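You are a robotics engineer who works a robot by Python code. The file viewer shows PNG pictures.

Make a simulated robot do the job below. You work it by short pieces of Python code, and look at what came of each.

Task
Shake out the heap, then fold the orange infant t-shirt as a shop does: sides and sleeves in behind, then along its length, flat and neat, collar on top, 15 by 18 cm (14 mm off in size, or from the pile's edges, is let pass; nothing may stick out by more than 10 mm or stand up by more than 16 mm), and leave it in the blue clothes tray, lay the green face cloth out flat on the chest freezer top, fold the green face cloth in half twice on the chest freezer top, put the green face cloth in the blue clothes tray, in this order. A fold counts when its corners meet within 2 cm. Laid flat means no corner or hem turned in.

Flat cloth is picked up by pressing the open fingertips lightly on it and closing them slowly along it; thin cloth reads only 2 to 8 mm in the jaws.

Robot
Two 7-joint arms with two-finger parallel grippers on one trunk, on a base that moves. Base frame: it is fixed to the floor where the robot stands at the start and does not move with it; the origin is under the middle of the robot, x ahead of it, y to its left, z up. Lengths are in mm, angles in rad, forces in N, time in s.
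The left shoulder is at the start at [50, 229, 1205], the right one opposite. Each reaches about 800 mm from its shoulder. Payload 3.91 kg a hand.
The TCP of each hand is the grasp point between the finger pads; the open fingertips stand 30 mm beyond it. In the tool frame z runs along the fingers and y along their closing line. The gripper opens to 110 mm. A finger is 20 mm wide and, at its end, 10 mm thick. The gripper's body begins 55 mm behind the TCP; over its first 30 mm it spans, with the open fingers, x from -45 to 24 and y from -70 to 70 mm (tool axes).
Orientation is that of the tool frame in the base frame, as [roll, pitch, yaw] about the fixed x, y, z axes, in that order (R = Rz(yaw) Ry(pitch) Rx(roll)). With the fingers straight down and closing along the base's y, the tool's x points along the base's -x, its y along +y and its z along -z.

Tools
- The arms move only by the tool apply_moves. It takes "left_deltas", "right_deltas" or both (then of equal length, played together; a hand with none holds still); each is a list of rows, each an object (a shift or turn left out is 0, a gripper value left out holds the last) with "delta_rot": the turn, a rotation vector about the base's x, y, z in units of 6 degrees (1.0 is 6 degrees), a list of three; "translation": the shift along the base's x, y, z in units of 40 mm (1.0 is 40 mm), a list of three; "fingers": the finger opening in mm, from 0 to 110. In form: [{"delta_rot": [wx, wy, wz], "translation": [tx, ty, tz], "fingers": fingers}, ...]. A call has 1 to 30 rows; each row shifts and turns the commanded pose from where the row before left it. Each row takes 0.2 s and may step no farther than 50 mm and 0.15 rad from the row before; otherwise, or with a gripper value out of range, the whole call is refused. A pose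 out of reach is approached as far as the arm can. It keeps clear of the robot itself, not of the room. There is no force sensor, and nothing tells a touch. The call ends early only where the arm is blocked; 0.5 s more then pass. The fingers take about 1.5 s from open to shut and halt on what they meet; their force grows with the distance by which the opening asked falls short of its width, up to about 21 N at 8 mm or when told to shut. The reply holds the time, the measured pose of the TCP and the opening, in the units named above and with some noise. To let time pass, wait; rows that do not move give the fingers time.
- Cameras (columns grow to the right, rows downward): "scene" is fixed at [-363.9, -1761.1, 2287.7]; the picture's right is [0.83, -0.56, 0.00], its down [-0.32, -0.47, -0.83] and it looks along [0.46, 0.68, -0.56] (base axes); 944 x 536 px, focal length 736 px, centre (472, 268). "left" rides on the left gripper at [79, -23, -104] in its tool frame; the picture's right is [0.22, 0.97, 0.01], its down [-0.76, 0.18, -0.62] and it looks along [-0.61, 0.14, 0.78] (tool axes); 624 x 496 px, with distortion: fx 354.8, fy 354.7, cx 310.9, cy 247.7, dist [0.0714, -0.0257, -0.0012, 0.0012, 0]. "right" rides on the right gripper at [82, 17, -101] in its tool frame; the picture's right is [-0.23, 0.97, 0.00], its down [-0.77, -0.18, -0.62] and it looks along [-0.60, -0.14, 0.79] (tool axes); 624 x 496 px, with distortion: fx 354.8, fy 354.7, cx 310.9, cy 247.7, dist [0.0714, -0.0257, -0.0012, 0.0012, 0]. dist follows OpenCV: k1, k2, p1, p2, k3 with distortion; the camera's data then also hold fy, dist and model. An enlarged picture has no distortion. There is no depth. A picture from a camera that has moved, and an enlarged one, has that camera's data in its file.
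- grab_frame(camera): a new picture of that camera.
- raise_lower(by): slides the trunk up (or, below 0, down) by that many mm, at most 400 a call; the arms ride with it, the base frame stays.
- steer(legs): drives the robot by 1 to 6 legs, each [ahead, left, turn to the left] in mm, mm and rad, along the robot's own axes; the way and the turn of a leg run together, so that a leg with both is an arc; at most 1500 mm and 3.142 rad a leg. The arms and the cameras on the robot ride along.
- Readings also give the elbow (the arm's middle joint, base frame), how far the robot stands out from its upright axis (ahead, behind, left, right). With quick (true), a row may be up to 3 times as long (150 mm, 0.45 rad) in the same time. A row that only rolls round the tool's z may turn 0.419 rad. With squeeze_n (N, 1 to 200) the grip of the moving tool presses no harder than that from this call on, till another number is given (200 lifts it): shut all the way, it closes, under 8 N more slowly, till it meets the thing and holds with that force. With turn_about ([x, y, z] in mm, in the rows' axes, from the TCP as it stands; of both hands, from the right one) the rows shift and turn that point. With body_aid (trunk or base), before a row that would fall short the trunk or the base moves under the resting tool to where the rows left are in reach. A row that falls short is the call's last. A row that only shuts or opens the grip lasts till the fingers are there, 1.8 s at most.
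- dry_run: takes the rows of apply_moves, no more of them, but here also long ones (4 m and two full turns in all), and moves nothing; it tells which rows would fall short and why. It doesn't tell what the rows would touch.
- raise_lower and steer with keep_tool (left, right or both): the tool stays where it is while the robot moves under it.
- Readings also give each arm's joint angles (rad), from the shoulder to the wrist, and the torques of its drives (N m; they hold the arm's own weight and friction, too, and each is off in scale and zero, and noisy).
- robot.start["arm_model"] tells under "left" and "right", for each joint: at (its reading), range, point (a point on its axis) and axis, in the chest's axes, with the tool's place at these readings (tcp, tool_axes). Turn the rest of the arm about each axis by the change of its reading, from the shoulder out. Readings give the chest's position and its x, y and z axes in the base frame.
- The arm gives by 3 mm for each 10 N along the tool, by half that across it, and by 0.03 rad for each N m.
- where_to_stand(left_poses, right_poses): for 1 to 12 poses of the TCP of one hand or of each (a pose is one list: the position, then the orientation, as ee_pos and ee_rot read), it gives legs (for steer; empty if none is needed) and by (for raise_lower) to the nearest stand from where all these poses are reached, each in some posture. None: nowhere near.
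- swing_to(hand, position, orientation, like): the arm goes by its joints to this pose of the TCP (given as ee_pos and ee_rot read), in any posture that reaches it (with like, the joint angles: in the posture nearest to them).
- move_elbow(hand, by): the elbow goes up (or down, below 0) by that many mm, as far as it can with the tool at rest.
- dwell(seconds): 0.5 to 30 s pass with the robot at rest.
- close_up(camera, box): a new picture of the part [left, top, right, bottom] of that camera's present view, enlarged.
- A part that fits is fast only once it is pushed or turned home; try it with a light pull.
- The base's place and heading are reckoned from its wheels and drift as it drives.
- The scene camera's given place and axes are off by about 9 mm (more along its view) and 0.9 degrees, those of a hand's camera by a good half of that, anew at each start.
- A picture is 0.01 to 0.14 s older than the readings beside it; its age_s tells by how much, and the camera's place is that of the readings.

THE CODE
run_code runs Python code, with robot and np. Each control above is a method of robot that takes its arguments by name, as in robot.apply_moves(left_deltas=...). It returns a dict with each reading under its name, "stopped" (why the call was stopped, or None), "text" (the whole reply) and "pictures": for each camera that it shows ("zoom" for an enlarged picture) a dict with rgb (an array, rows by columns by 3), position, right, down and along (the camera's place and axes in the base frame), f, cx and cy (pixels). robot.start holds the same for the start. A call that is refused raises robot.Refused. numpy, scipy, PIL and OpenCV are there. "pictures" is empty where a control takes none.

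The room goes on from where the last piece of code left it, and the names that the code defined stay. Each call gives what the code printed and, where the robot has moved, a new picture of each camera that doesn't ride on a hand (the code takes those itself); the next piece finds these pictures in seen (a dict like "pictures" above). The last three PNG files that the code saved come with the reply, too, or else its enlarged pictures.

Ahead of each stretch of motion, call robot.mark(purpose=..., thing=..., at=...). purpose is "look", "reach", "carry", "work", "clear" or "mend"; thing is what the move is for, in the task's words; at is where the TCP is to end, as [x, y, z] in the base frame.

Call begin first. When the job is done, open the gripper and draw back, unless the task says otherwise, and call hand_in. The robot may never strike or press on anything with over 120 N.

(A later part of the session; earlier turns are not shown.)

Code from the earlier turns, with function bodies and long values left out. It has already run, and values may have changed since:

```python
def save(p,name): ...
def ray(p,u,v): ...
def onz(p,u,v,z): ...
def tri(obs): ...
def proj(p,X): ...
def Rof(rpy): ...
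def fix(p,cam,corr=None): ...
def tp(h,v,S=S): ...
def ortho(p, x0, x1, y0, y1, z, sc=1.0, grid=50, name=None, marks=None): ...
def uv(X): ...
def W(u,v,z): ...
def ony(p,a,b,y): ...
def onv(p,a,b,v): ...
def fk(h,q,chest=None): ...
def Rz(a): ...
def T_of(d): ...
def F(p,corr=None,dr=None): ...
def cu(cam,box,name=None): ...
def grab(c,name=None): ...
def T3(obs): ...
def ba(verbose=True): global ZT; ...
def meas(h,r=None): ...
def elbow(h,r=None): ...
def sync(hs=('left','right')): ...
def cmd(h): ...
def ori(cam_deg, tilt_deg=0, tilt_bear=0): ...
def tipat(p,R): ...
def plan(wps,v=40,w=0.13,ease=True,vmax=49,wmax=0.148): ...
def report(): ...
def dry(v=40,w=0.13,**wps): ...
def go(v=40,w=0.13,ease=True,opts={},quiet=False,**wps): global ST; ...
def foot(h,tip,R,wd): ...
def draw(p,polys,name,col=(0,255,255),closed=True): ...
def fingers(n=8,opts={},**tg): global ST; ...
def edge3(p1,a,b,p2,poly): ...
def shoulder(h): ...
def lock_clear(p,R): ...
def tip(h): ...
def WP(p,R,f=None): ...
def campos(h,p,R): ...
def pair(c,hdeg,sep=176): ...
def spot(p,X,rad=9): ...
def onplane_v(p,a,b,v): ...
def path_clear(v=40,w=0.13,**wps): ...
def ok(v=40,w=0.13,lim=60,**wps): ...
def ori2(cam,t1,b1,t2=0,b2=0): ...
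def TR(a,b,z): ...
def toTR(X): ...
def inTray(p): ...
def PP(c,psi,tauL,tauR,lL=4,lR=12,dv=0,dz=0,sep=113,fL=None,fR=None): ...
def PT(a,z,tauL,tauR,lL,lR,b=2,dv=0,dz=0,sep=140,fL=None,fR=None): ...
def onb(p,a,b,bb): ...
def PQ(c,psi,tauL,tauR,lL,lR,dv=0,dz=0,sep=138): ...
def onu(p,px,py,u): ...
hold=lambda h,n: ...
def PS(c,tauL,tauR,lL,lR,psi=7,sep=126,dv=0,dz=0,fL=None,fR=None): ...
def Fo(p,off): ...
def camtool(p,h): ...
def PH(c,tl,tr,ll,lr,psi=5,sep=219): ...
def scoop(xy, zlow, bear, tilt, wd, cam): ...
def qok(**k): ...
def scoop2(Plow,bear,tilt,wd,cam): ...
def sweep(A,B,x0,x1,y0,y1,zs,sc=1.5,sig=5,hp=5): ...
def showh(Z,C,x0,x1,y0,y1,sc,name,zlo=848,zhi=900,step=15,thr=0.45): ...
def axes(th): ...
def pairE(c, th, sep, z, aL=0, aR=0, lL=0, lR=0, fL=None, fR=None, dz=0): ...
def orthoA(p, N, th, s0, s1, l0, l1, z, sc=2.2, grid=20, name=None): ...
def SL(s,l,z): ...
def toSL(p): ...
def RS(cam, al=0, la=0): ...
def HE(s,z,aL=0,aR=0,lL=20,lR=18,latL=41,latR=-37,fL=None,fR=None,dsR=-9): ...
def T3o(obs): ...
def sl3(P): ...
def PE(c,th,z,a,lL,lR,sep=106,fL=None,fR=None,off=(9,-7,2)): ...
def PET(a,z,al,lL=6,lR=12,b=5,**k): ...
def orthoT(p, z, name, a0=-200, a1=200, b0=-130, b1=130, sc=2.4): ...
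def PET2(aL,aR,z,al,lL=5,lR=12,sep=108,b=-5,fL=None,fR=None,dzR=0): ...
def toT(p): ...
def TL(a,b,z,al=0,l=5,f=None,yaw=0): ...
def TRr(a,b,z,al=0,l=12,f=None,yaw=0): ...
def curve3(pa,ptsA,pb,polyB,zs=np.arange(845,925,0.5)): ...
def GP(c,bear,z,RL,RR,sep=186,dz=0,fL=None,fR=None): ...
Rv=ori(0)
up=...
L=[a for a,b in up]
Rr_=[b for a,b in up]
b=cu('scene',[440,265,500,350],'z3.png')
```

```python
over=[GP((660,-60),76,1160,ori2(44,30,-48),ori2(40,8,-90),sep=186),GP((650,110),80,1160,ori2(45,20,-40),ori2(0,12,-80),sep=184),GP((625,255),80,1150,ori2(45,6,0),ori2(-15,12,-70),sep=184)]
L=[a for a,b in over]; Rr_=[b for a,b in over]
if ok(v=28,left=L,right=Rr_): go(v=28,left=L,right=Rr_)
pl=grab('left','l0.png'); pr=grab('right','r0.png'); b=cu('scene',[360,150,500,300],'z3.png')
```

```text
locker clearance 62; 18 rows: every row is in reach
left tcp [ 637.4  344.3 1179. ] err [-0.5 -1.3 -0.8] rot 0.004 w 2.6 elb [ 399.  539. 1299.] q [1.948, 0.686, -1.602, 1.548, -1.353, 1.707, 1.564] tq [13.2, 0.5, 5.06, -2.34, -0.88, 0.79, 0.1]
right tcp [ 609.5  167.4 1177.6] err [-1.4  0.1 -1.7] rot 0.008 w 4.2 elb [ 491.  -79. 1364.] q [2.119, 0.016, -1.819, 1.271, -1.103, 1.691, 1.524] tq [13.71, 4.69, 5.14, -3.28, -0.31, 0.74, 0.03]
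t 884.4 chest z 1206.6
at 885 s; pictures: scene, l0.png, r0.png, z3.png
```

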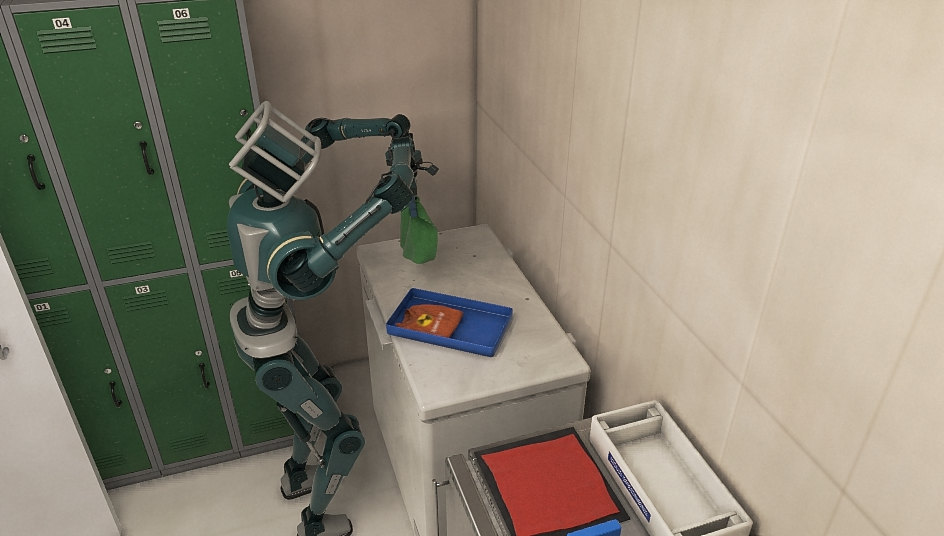

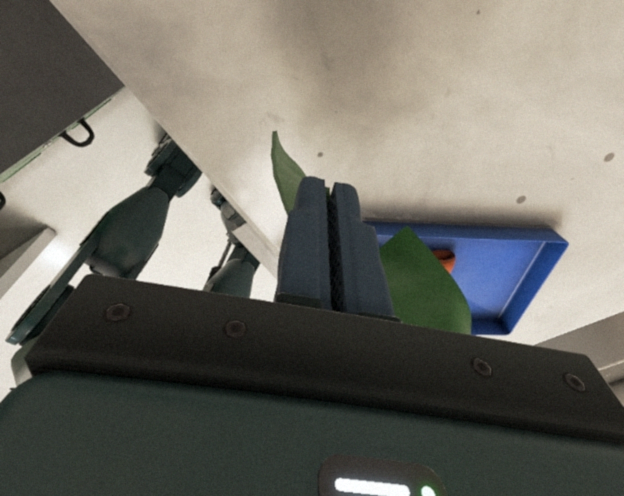

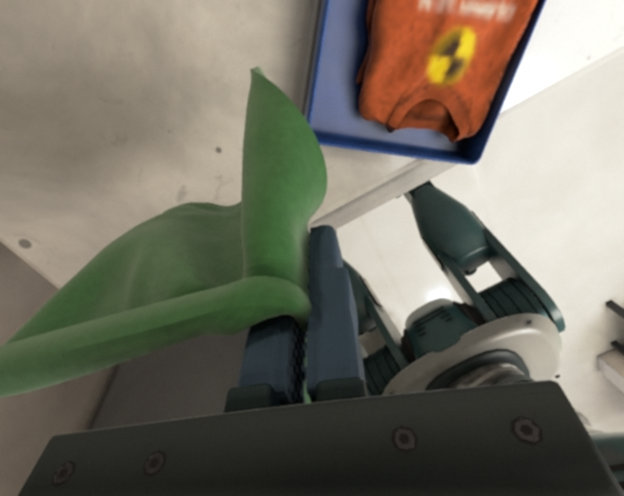

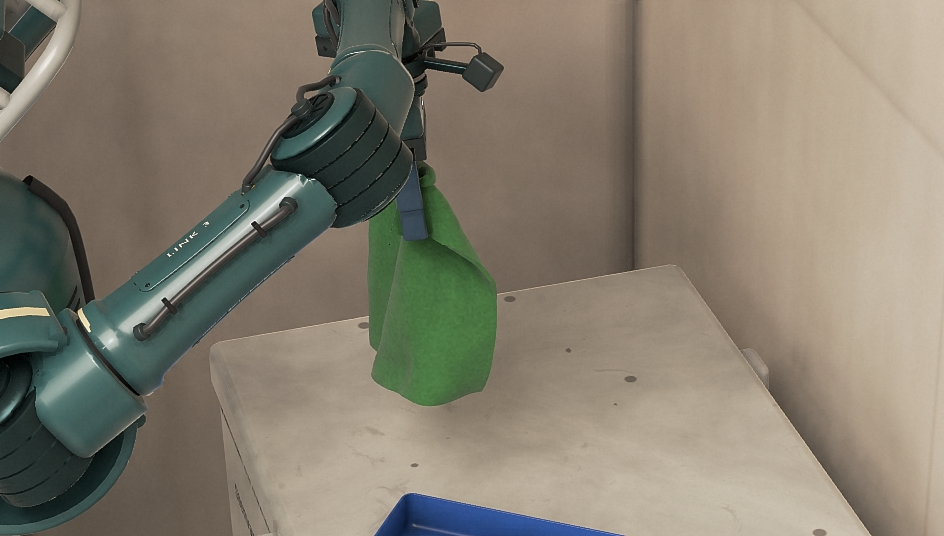

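```python
for name,obs in dict(A1=[(pr,255,68),(b,497,285)],A2=[(pr,255,68),(b,487,390)],B1=[(pl,408,227),(b,497,285)],B2=[(pl,408,227),(b,487,390)],AB=[(pl,408,227),(pr,255,68)],g3a=[(pl,274,131),(b,370,343)],g3b=[(pl,274,131),(b,372,377)]).items():
    P,e=T3(obs); print(name,P,e)
a=cu('right',[100,40,380,340],'z1.png'); c=cu('left',[250,110,490,340],'z2.png'); b2=cu('scene',[385,190,455,270],'z3.png')
```

```text
A1 [ 677.6  146.1 1093.3] [2.2, 2.2]
A2 [670.4 151.3 980.5] [5.7, 5.7]
B1 [ 680.9  224.4 1045.3] [16.2, 16.2]
B2 [667.1 170.  969.3] [2.5, 2.5]
AB [669.6 150.9 943.2] [5.0, 5.0]
g3a [599.  328.1 941.2] [1.0, 1.0]
g3b [594.8 319.2 908.6] [1.1, 1.1]
at 887 s; pictures: z1.png, z2.png, z3.png
```

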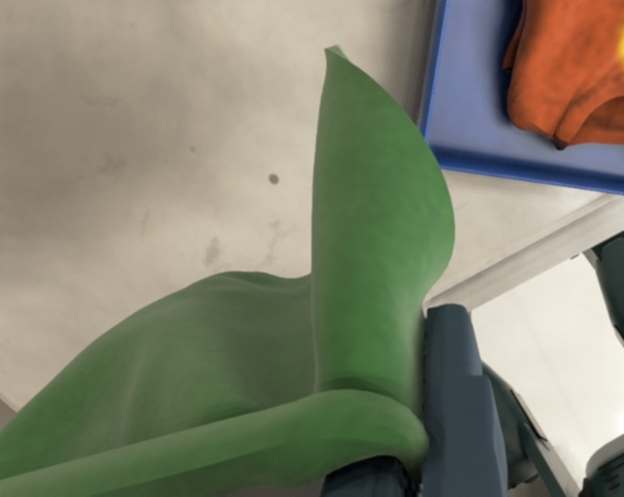

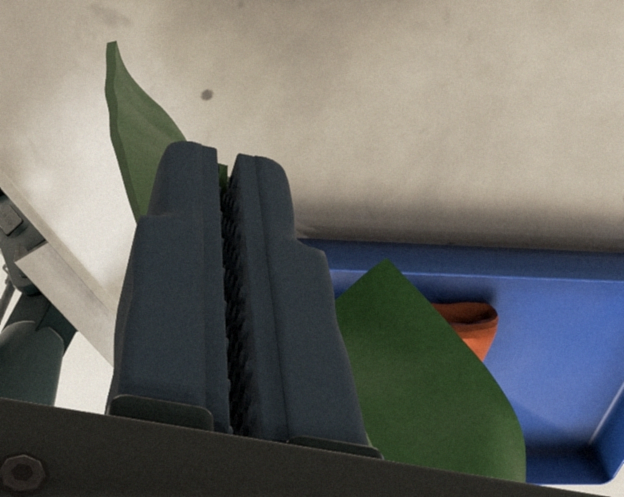

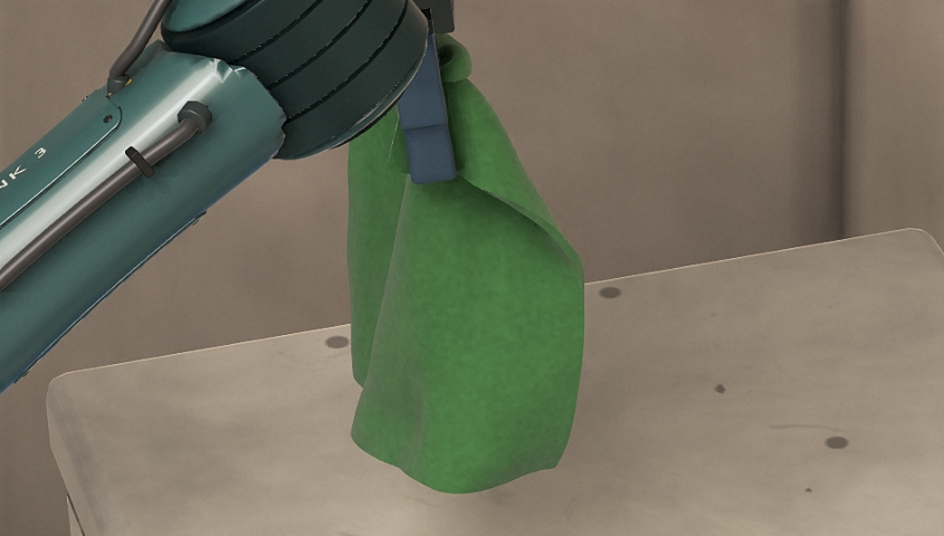

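```python
dn=[GP((595,285),80,1120,ori2(45,10,133),ori2(-45,14,-80),sep=182),GP((575,300),80,1078,ori2(45,17,133),ori2(-68,14,-85),sep=180)]
L=[a for a,b in dn]; Rr_=[b for a,b in dn]
if ok(v=16,left=L,right=Rr_): go(v=16,left=L,right=Rr_)
pl=grab('left','l0.png'); pr=grab('right','r0.png'); b=cu('scene',[350,170,490,300],'z3.png')
```

```text
locker clearance 63; 9 rows: every row is in reach
left tcp [ 596.2  377.2 1107.5] err [-0.4 -5.   0.8] rot 0.013 w 2.9 elb [ 405.  531. 1302.] q [1.97, 0.649, -1.888, 1.567, -1.26, 1.799, 1.546] tq [11.87, 3.04, 2.53, -2.82, -2.04, 1.85, 0.11]
right tcp [ 559.9  217.6 1104.6] err [-2.9  2.  -2.5] rot 0.009 w 4.4 elb [ 479.  -19. 1358.] q [2.121, -0.183, -1.979, 1.293, -0.958, 1.531, 2.548] tq [13.92, 7.9, 2.63, -3.2, -0.46, 2.21, 0.29]
t 889.5 chest z 1207.1
at 890 s; pictures: scene, l0.png, r0.png, z3.png
```

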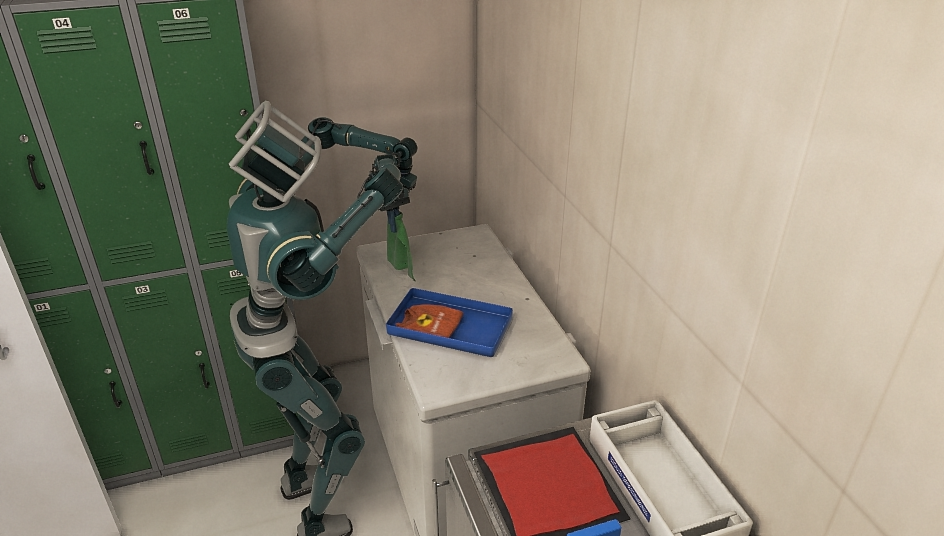

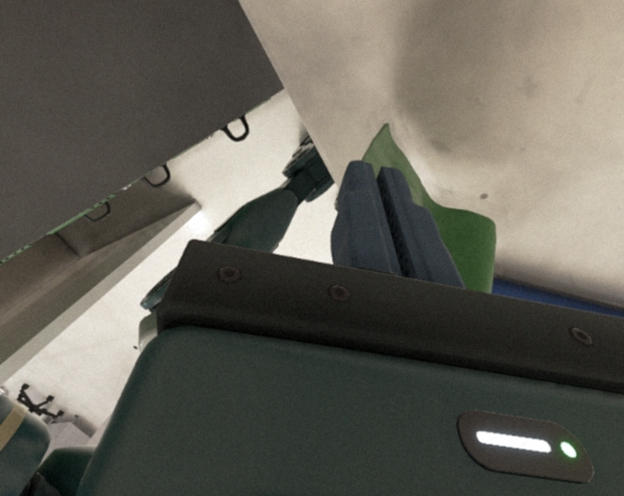

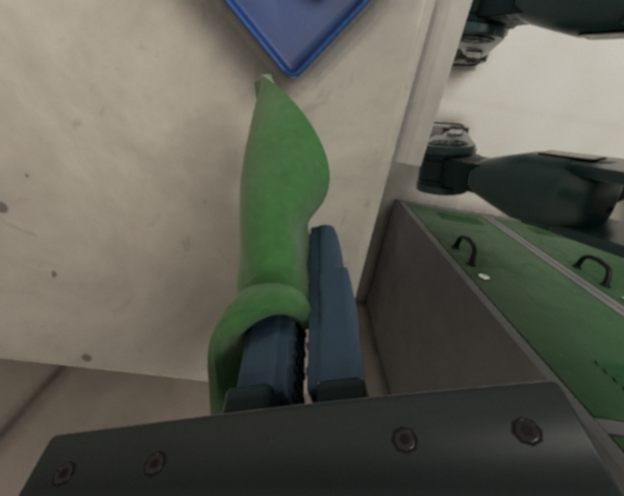

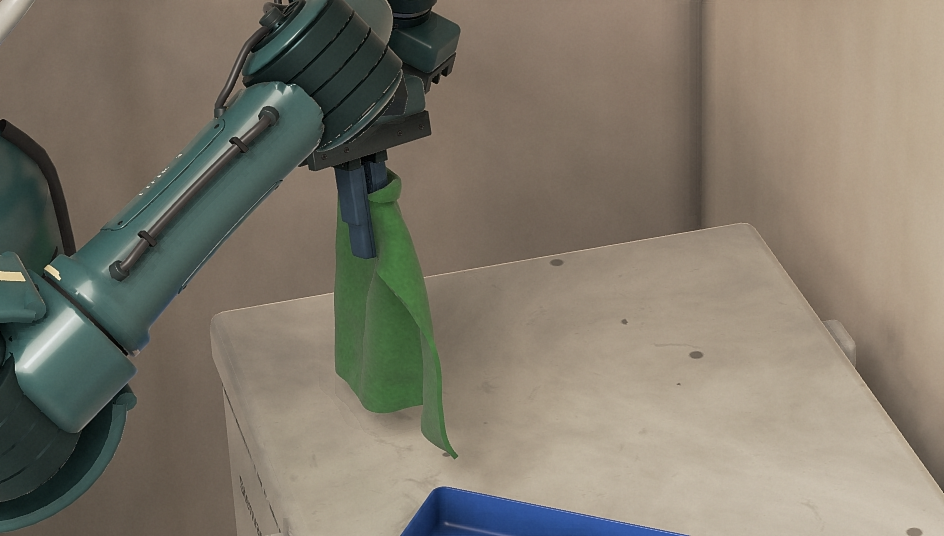

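```python
for name,obs in dict(g4=[(pr,266,75),(b,456,458)],g3=[(pl,386,123),(b,335,373)],lobe=[(pl,494,222),(b,421,405)]).items():
    P,e=T3(obs); print(name,P,e)
print(tip('left'),tip('right'))
```

```text
g4 [601.9 144.8 913.8] [2.9, 2.9]
g3 [554.3 365.7 867.2] [3.9, 3.9]
lobe [606.3 247.  899.7] [9.5, 9.5]
[ 590.62833599  388.63269777 1078.        ] [ 563.37166401  208.36730223 1078.        ]
at 890 s; pictures: none, as the robot has not moved
```

```python
L=[WP((578,410,1085),ori2(45,23,130)),WP((570,424,1072),ori2(45,27,128))]
Rr_=[WP((520,248,1058),ori2(-72,12,-88)),WP((494,264,1030),ori2(-80,10,-95))]
if ok(v=14,left=L,right=Rr_): go(v=14,left=L,right=Rr_)
pl=grab('left','l0.png'); pr=grab('right','r0.png'); b=cu('scene',[345,180,475,300],'z3.png')
```

```text
locker clearance 63; 9 rows: every row is in reach
left tcp [ 577.1  410.4 1097.7] err [-1.2 -2.8 -1. ] rot 0.01 w 2.6 elb [ 401.  531. 1313.] q [2.025, 0.644, -2.035, 1.602, -1.279, 1.859, 1.525] tq [12.65, 0.44, 4.2, -3.38, -1.43, 1.11, 0.06]
right tcp [ 493.2  269.5 1059. ] err [-1.3  0.3 -0.5] rot 0.01 w 4.0 elb [ 467.   20. 1346.] q [2.098, -0.321, -1.976, 1.353, -0.909, 1.363, 2.923] tq [10.89, 5.32, 4.16, -1.99, 0.42, 1.22, 0.13]
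t 895.8 chest z 1207.7
at 897 s; pictures: scene, l0.png, r0.png, z3.png
```

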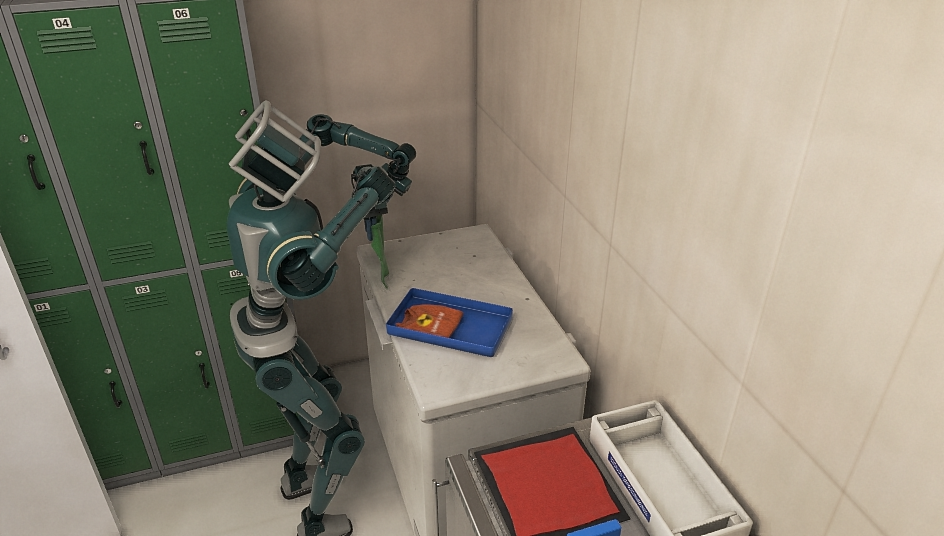

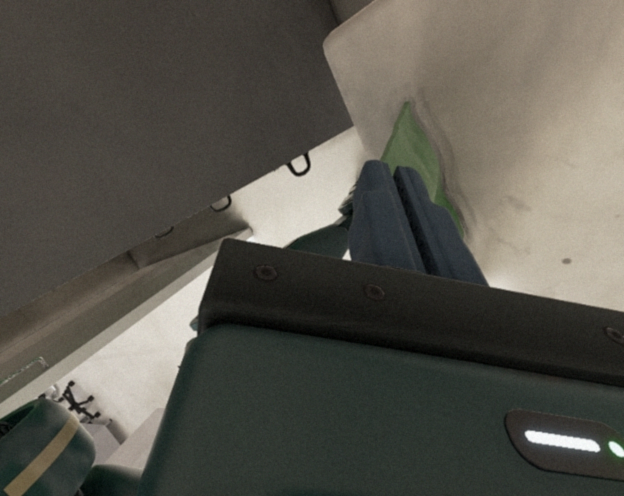

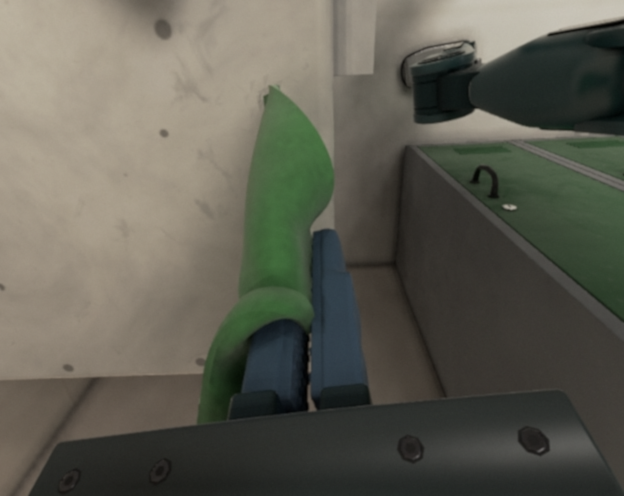

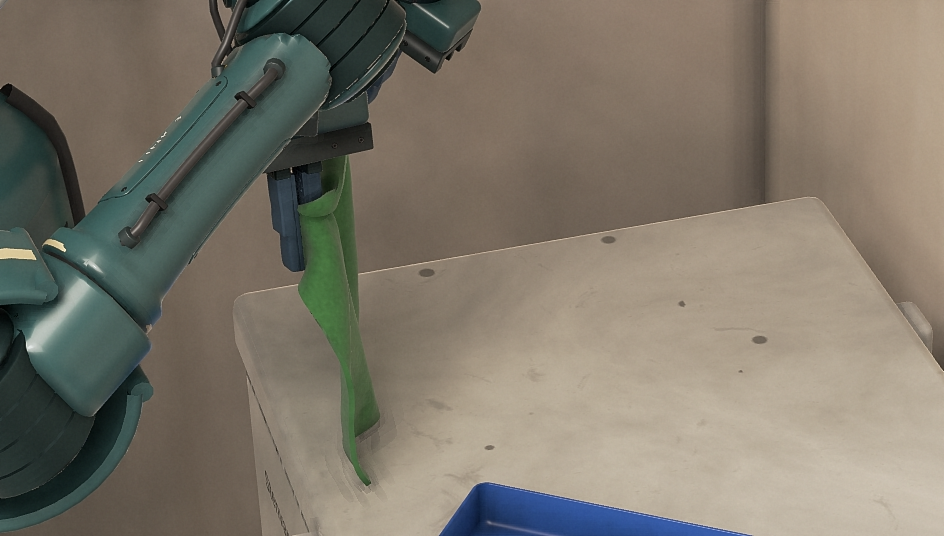

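```python
L=[WP((606,420,1052),ori2(45,18,128)),WP((650,412,1015),ori2(45,4,100)),WP((695,404,965),ori2(45,10,-35))]
Rr_=[WP((545,256,1016),ori2(-70,10,-90)),WP((598,244,992),ori2(-35,8,-80)),WP((650,228,952),ori2(25,4,-60))]
if ok(v=14,w=0.148,left=L,right=Rr_):
    robot.mark(purpose='work',thing='green face cloth',at=W(742,195,890).tolist())
    go(v=14,w=0.148,left=L,right=Rr_)
pl=grab('left','l0.png'); pr=grab('right','r0.png'); b=cu('scene',[350,200,480,300],'z3.png')
```

```text
locker clearance 55; 17 rows: every row is in reach
at 898 s; pictures: scene, l0.png, r0.png, z3.png
```

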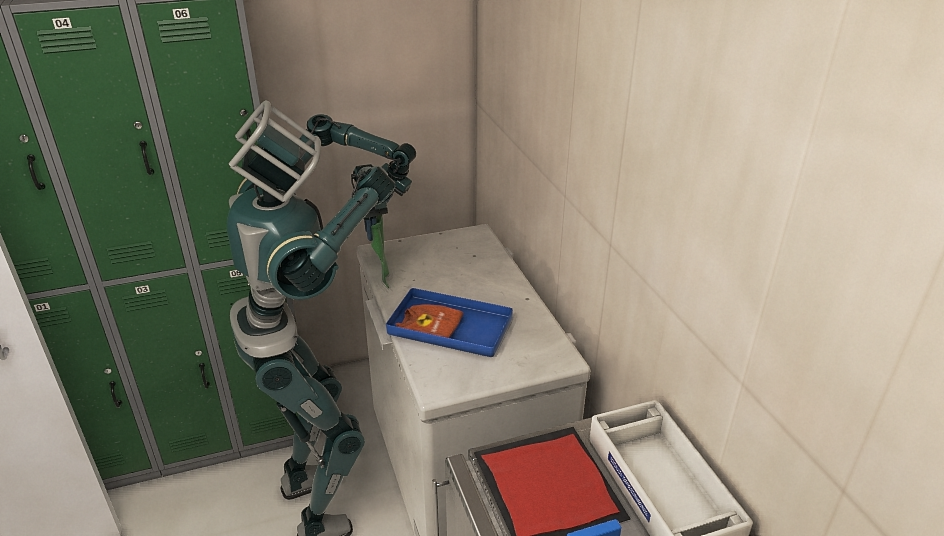

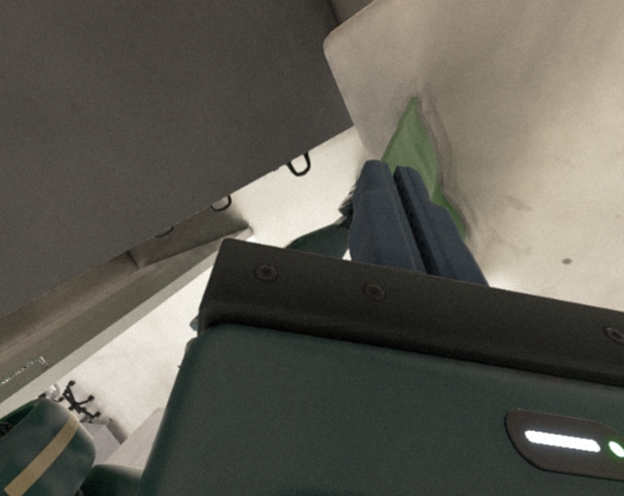

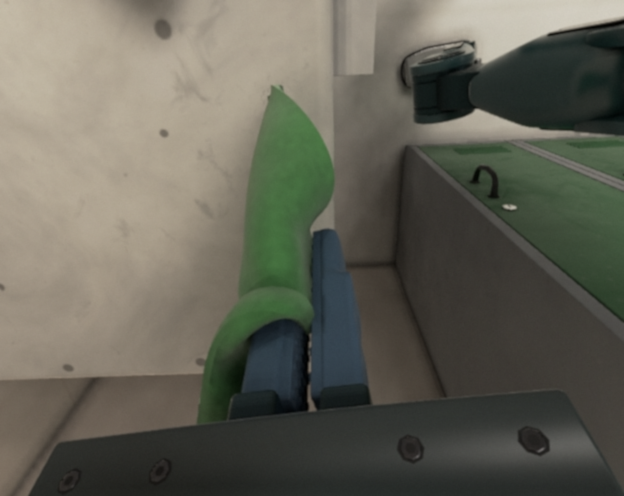

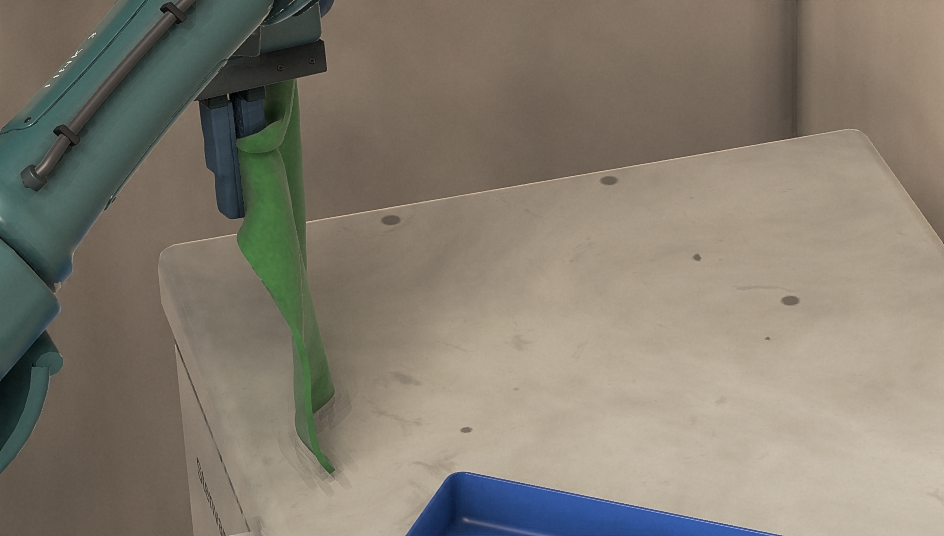

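```python
L=[WP((606,420,1058),ori2(45,20,128)),WP((650,412,1020),ori2(45,9,128)),WP((695,404,965),ori2(45,4,-20))]
Rr_=[WP((548,256,1022),ori2(-70,10,-90)),WP((602,244,998),ori2(-35,8,-80)),WP((655,226,955),ori2(25,4,-60))]
if ok(v=14,w=0.148,left=L,right=Rr_):
    robot.mark(purpose='work',thing='green face cloth',at=W(742,195,890).tolist())
    go(v=14,w=0.148,left=L,right=Rr_)
pl=grab('left','l0.png'); pr=grab('right','r0.png'); b=cu('scene',[350,200,480,300],'z3.png')
```

```text
locker clearance 62; 17 rows: every row is in reach
left tcp [692.9 402.8 993.7] err [-0.1 -2.  -1.2] rot 0.003 w 2.4 elb [ 416.  539. 1242.] q [1.731, 0.67, -1.918, 1.337, -1.403, 1.295, 1.318] tq [15.09, -0.03, 6.03, -1.33, -0.23, -0.21, 0.15]
right tcp [652.9 225.7 983.8] err [-1.  -2.1 -1.1] rot 0.006 w 3.5 elb [ 521.  -27. 1246.] q [1.721, -0.143, -1.96, 1.028, -1.276, 1.344, 0.77] tq [15.04, 1.54, 5.74, -1.64, -0.13, -0.2, -0.2]
t 901.6 chest z 1207.7
at 902 s; pictures: scene, l0.png, r0.png, z3.png
```

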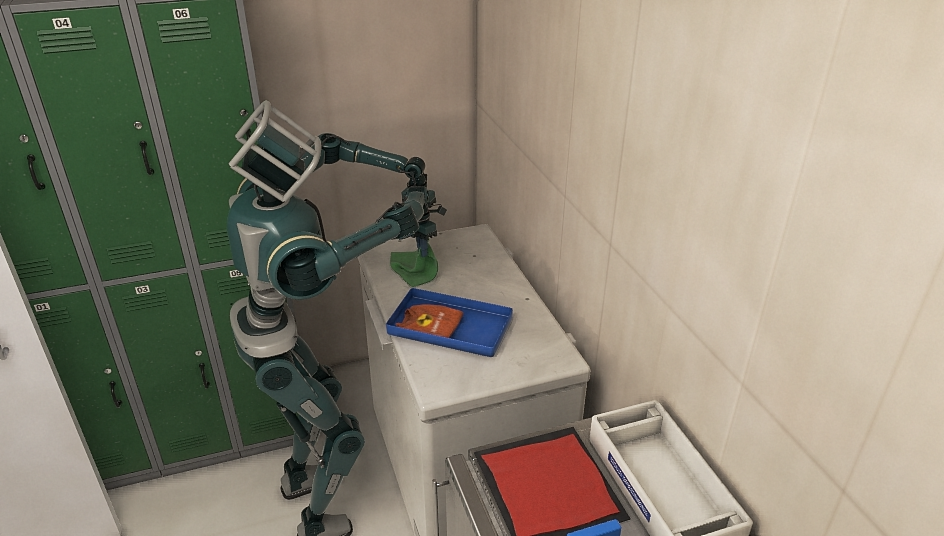

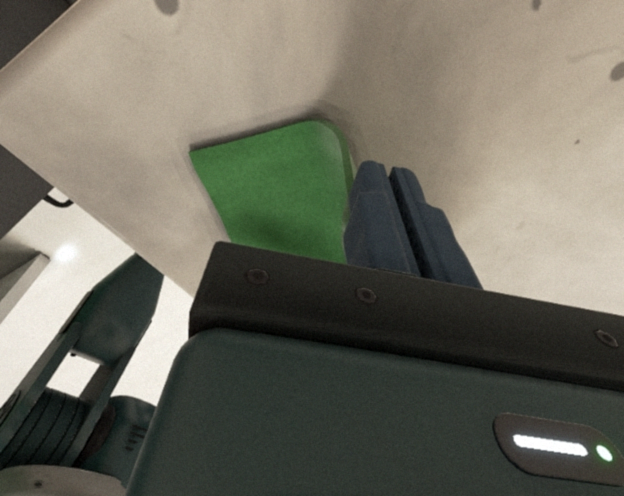

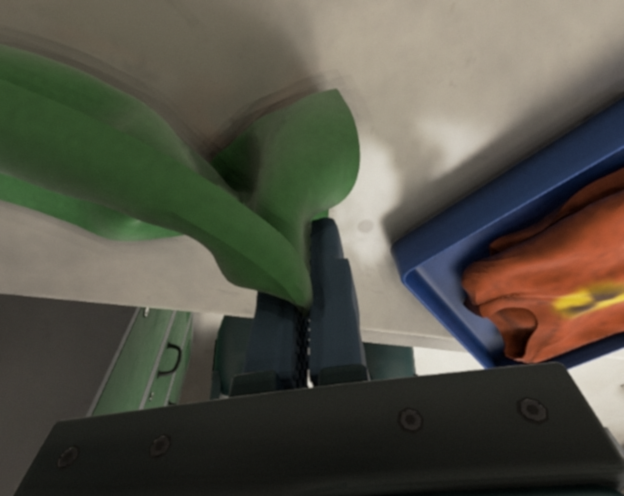

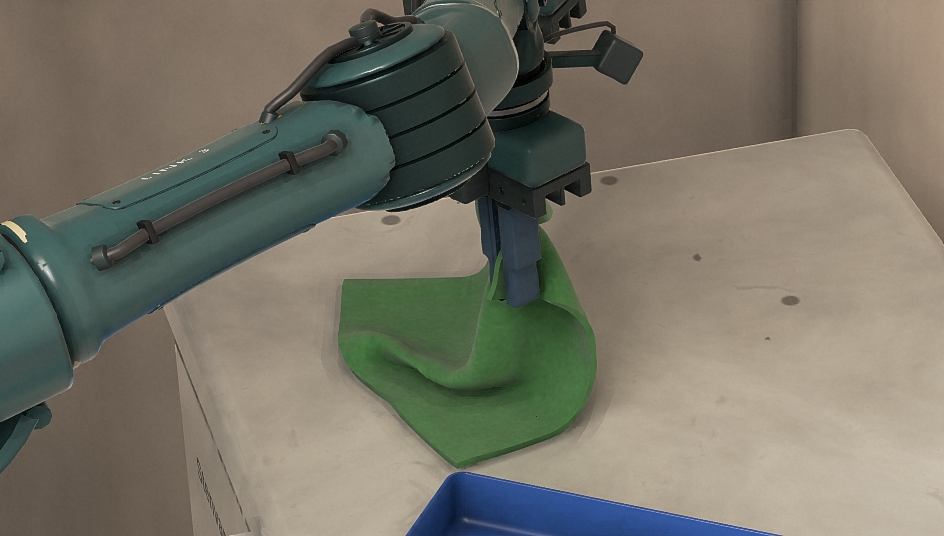

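```python
print(onz(F(b),343,280,853),onz(F(b),457,466,853),onz(F(pl),190,152,853),onz(F(b),565,430,856))
ortho(F(b),500,860,130,520,853,2,name='o1.png')
```

```text
[582.17524404 438.10714495 853.        ] [598.15881907 201.26758564 853.        ] [584.52296543 436.09038417 853.        ] [672.81529702 213.51163974 856.        ]
at 902 s; pictures: o1.png
```

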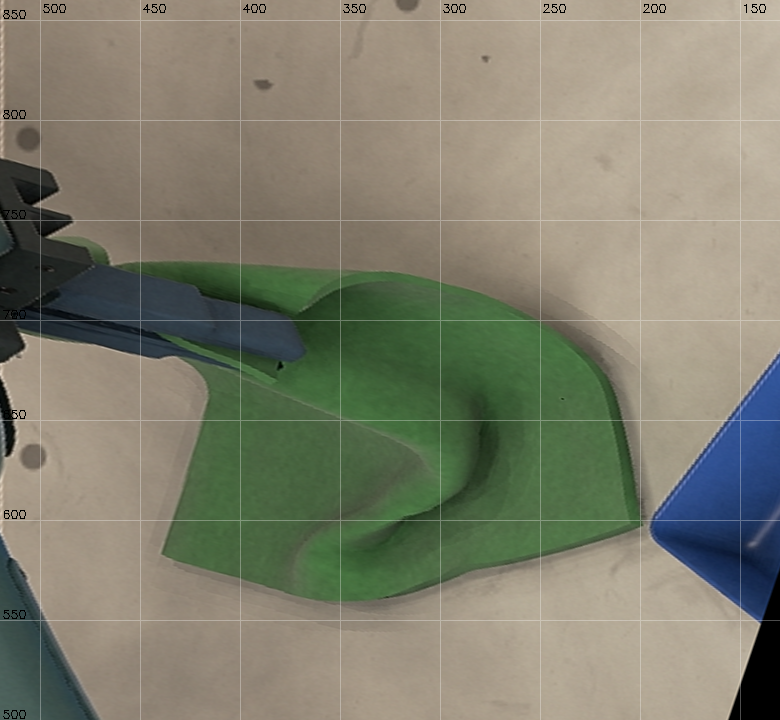

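```python
L=[WP((738,398,932),ori2(42,18,-35)),WP((768,393,903),ori2(40,30,-42)),WP((788,390,875),ori2(38,37,-48))]
Rr_=[WP((700,214,925),ori2(70,4,0)),WP((730,206,892),ori2(105,7,10)),WP((746,202,863),ori2(122,10,10))]
if ok(v=12,w=0.148,left=L,right=Rr_): go(v=12,w=0.148,left=L,right=Rr_)
pl=grab('left','l0.png'); pr=grab('right','r0.png'); b=cu('scene',[370,215,490,305],'z3.png')
```

```text
locker clearance 60; 14 rows: every row is in reach
left tcp [775.2 401.7 897.4] err [-0.8 -1.7 -1.6] rot 0.005 w 2.4 elb [ 414.  531. 1136.] q [1.295, 0.646, -1.602, 0.953, -1.14, 0.796, 0.628] tq [15.51, 2.16, 5.51, 0.1, 0.22, -0.49, 0.16]
right tcp [739.9 199.4 891.2] err [-0.9 -1.7 -1.3] rot 0.003 w 3.3 elb [ 518.  -23. 1166.] q [1.459, -0.159, -1.95, 0.679, -1.485, 1.136, -1.159] tq [16.18, 0.01, 4.22, -1.05, -0.1, -0.3, -0.13]
t 904.9 chest z 1207.7
at 905 s; pictures: scene, l0.png, r0.png, z3.png
```

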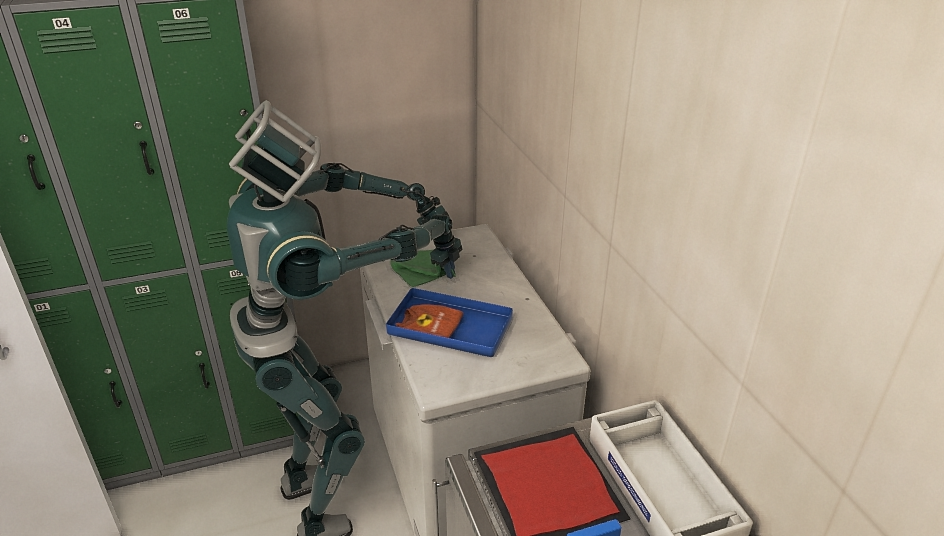

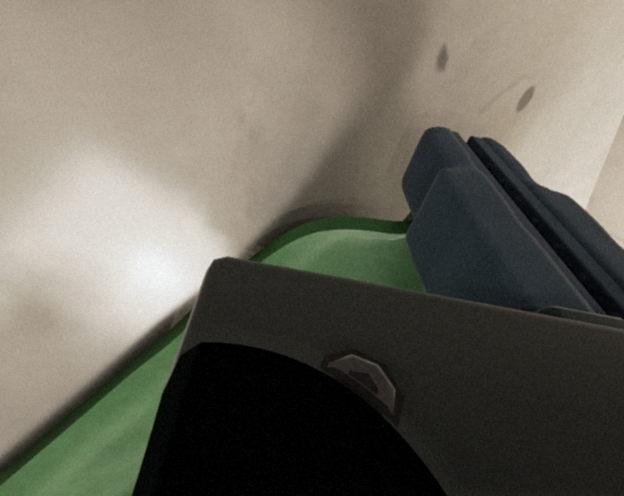

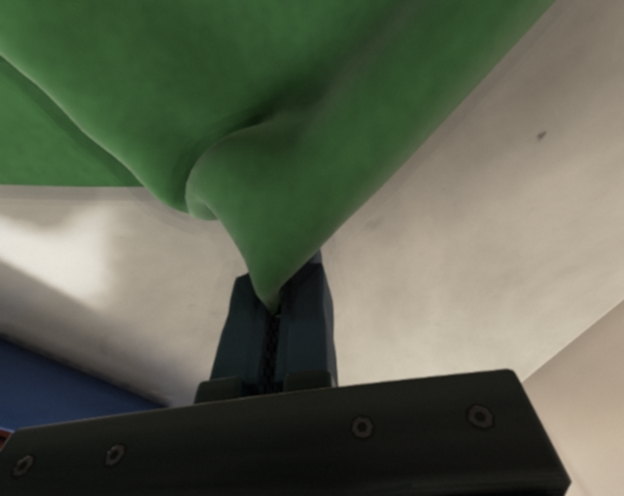

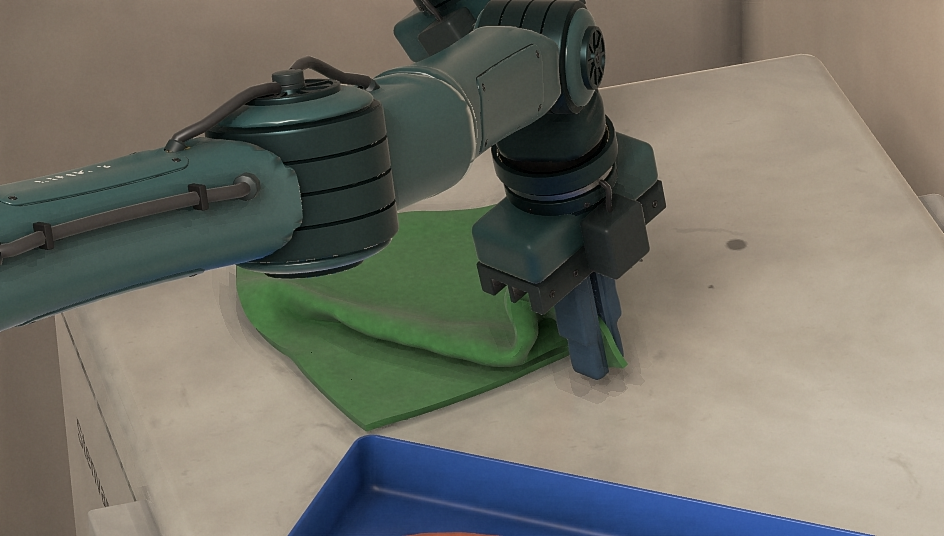

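```python
L=[WP((806,386,876),ori2(38,37,-45)),WP((824,378,872),ori2(40,37,-40))]
Rr_=[WP((780,194,872),ori2(126,17,15)),WP((815,184,866),ori2(128,26,16))]
if ok(v=9,left=L,right=Rr_): go(v=9,left=L,right=Rr_)
pl=grab('left','l0.png'); pr=grab('right','r0.png'); b=cu('scene',[370,215,490,305],'z3.png')
```

```text
locker clearance 67; 9 rows: every row is in reach
left tcp [810.3 387.6 894.1] err [ 0.1 -2.  -1.9] rot 0.004 w 2.4 elb [ 438.  498. 1133.] q [1.304, 0.515, -1.618, 0.798, -1.182, 0.747, 0.66] tq [16.18, 2.06, 4.88, -0.45, 0.01, -0.58, 0.13]
right tcp [801.8 178.2 892.1] err [-0.6 -2.2 -0.9] rot 0.006 w 3.3 elb [ 526.  -47. 1165.] q [1.459, -0.079, -2.009, 0.719, -1.646, 0.855, -1.185] tq [16.25, -0.34, 4.4, -2.03, -0.25, -0.32, -0.14]
t 907.1 chest z 1207.7
at 907 s; pictures: scene, l0.png, r0.png, z3.png
```

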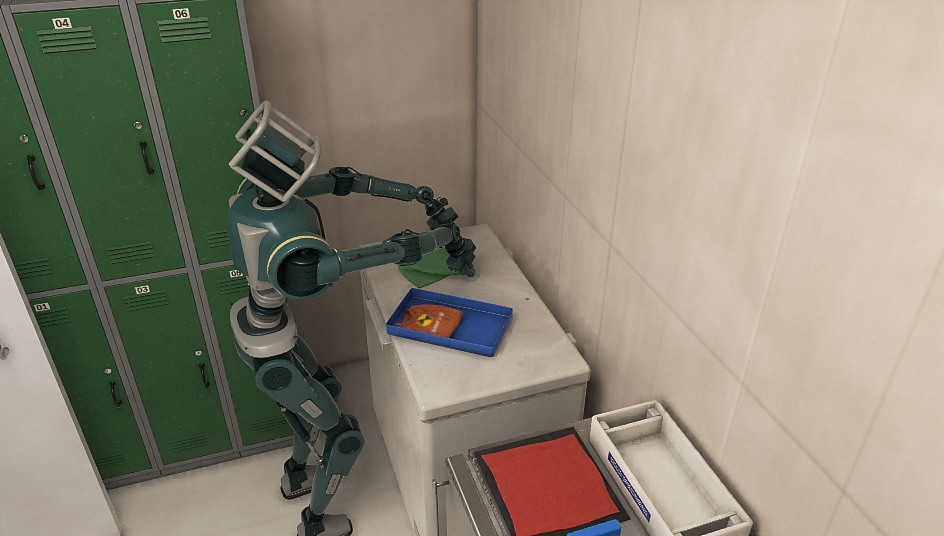

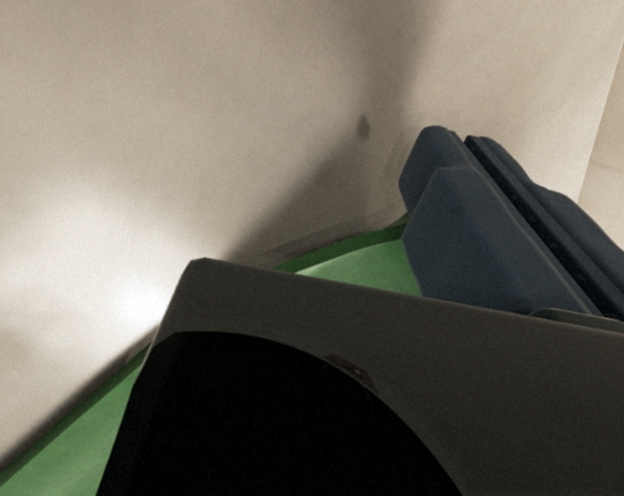

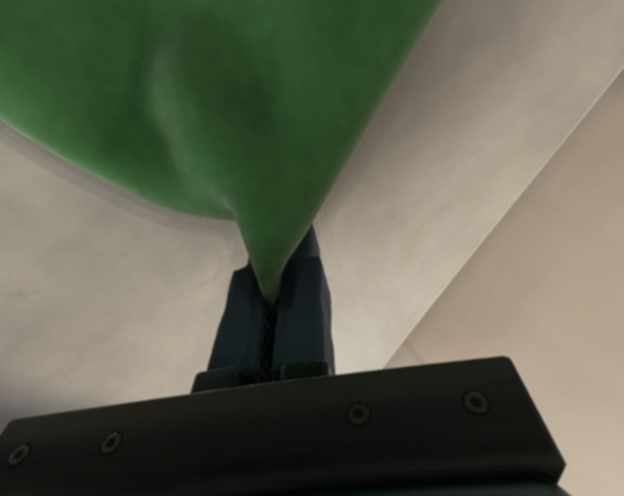

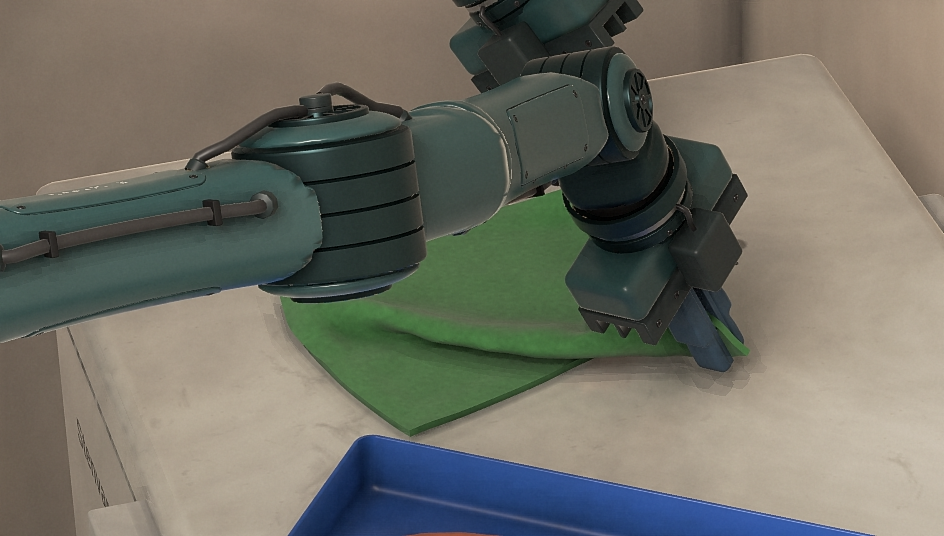

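```python
for cam in (160,175,190,205):
    print(cam,qok(right=[WP((805,200,905),ori2((128+cam)/2,22,20)),WP((805,210,915),ori2(cam,22,22)),WP((825,205,870),ori2(cam,31,22))]))
ortho(F(b),540,900,130,520,853,2,name='o1.png')
```

```text
160 (True, 'locker clearance 999; 7 rows: every row is in reach ')
175 (True, 'locker clearance 999; 9 rows: every row is in reach ')
190 (True, 'locker clearance 999; 11 rows: every row is in reach ')
205 (True, 'locker clearance 999; 13 rows: every row is in reach ')
at 907 s; pictures: scene, o1.png
```

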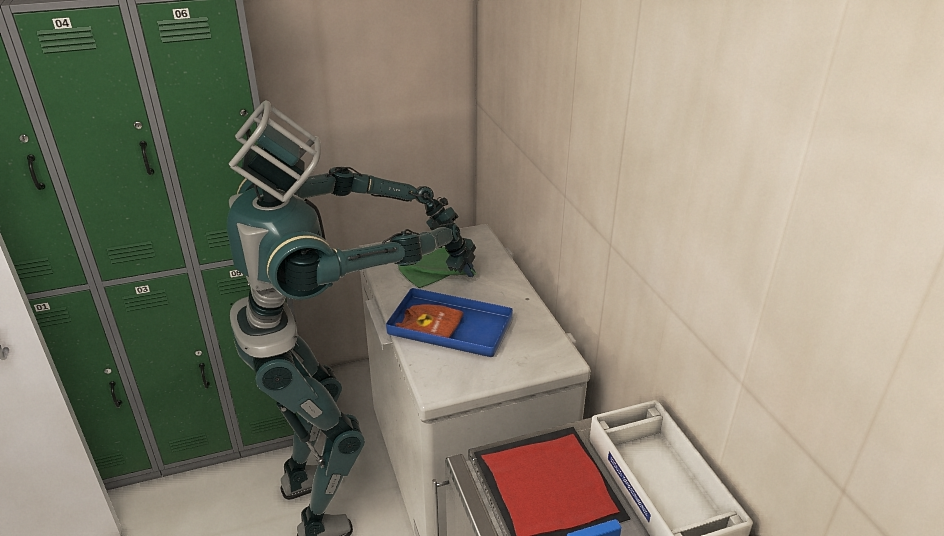

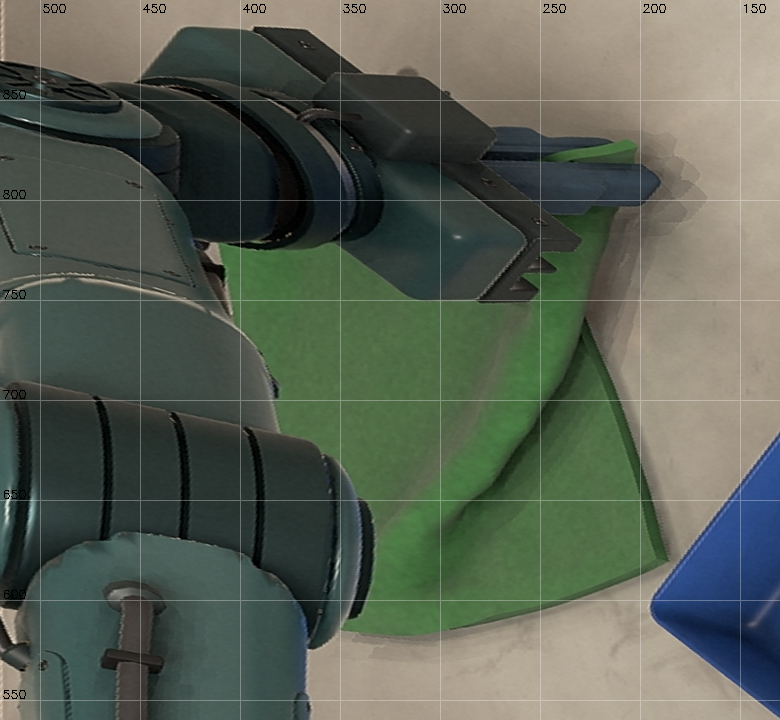

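```python
L=[WP((800,388,915),ori2(40,30,-38)),WP((755,398,975),ori2(42,16,-30))]
Rr_=[WP((785,196,912),ori2(152,18,18)),WP((725,210,975),ori2(188,6,20))]
if ok(v=12,w=0.148,left=L,right=Rr_):
    robot.mark(purpose='mend',thing='green face cloth',at=W(830,170,890).tolist())
    go(v=12,w=0.148,left=L,right=Rr_)
pl=grab('left','l0.png'); pr=grab('right','r0.png'); b=cu('scene',[370,215,490,305],'z3.png')
```

```text
locker clearance 67; 13 rows: every row is in reach
left tcp [ 747.2  398.4 1002.9] err [-0.7 -3.8 -0.9] rot 0.008 w 2.4 elb [ 424.  530. 1234.] q [1.691, 0.637, -1.873, 1.192, -1.358, 1.115, 1.145] tq [15.26, 1.99, 4.78, -3.34, -1.15, -0.04, 0.09]
right tcp [ 720.3  207.7 1003.6] err [-1.7 -1.3 -1.2] rot 0.01 w 4.2 elb [ 526.  -39. 1230.] q [1.656, -0.103, -1.833, 0.836, -1.398, 1.354, -2.26] tq [16.38, 2.62, 4.26, -1.46, -0.3, 0.68, -0.23]
t 910.3 chest z 1208.5
at 910 s; pictures: scene, l0.png, r0.png, z3.png
```

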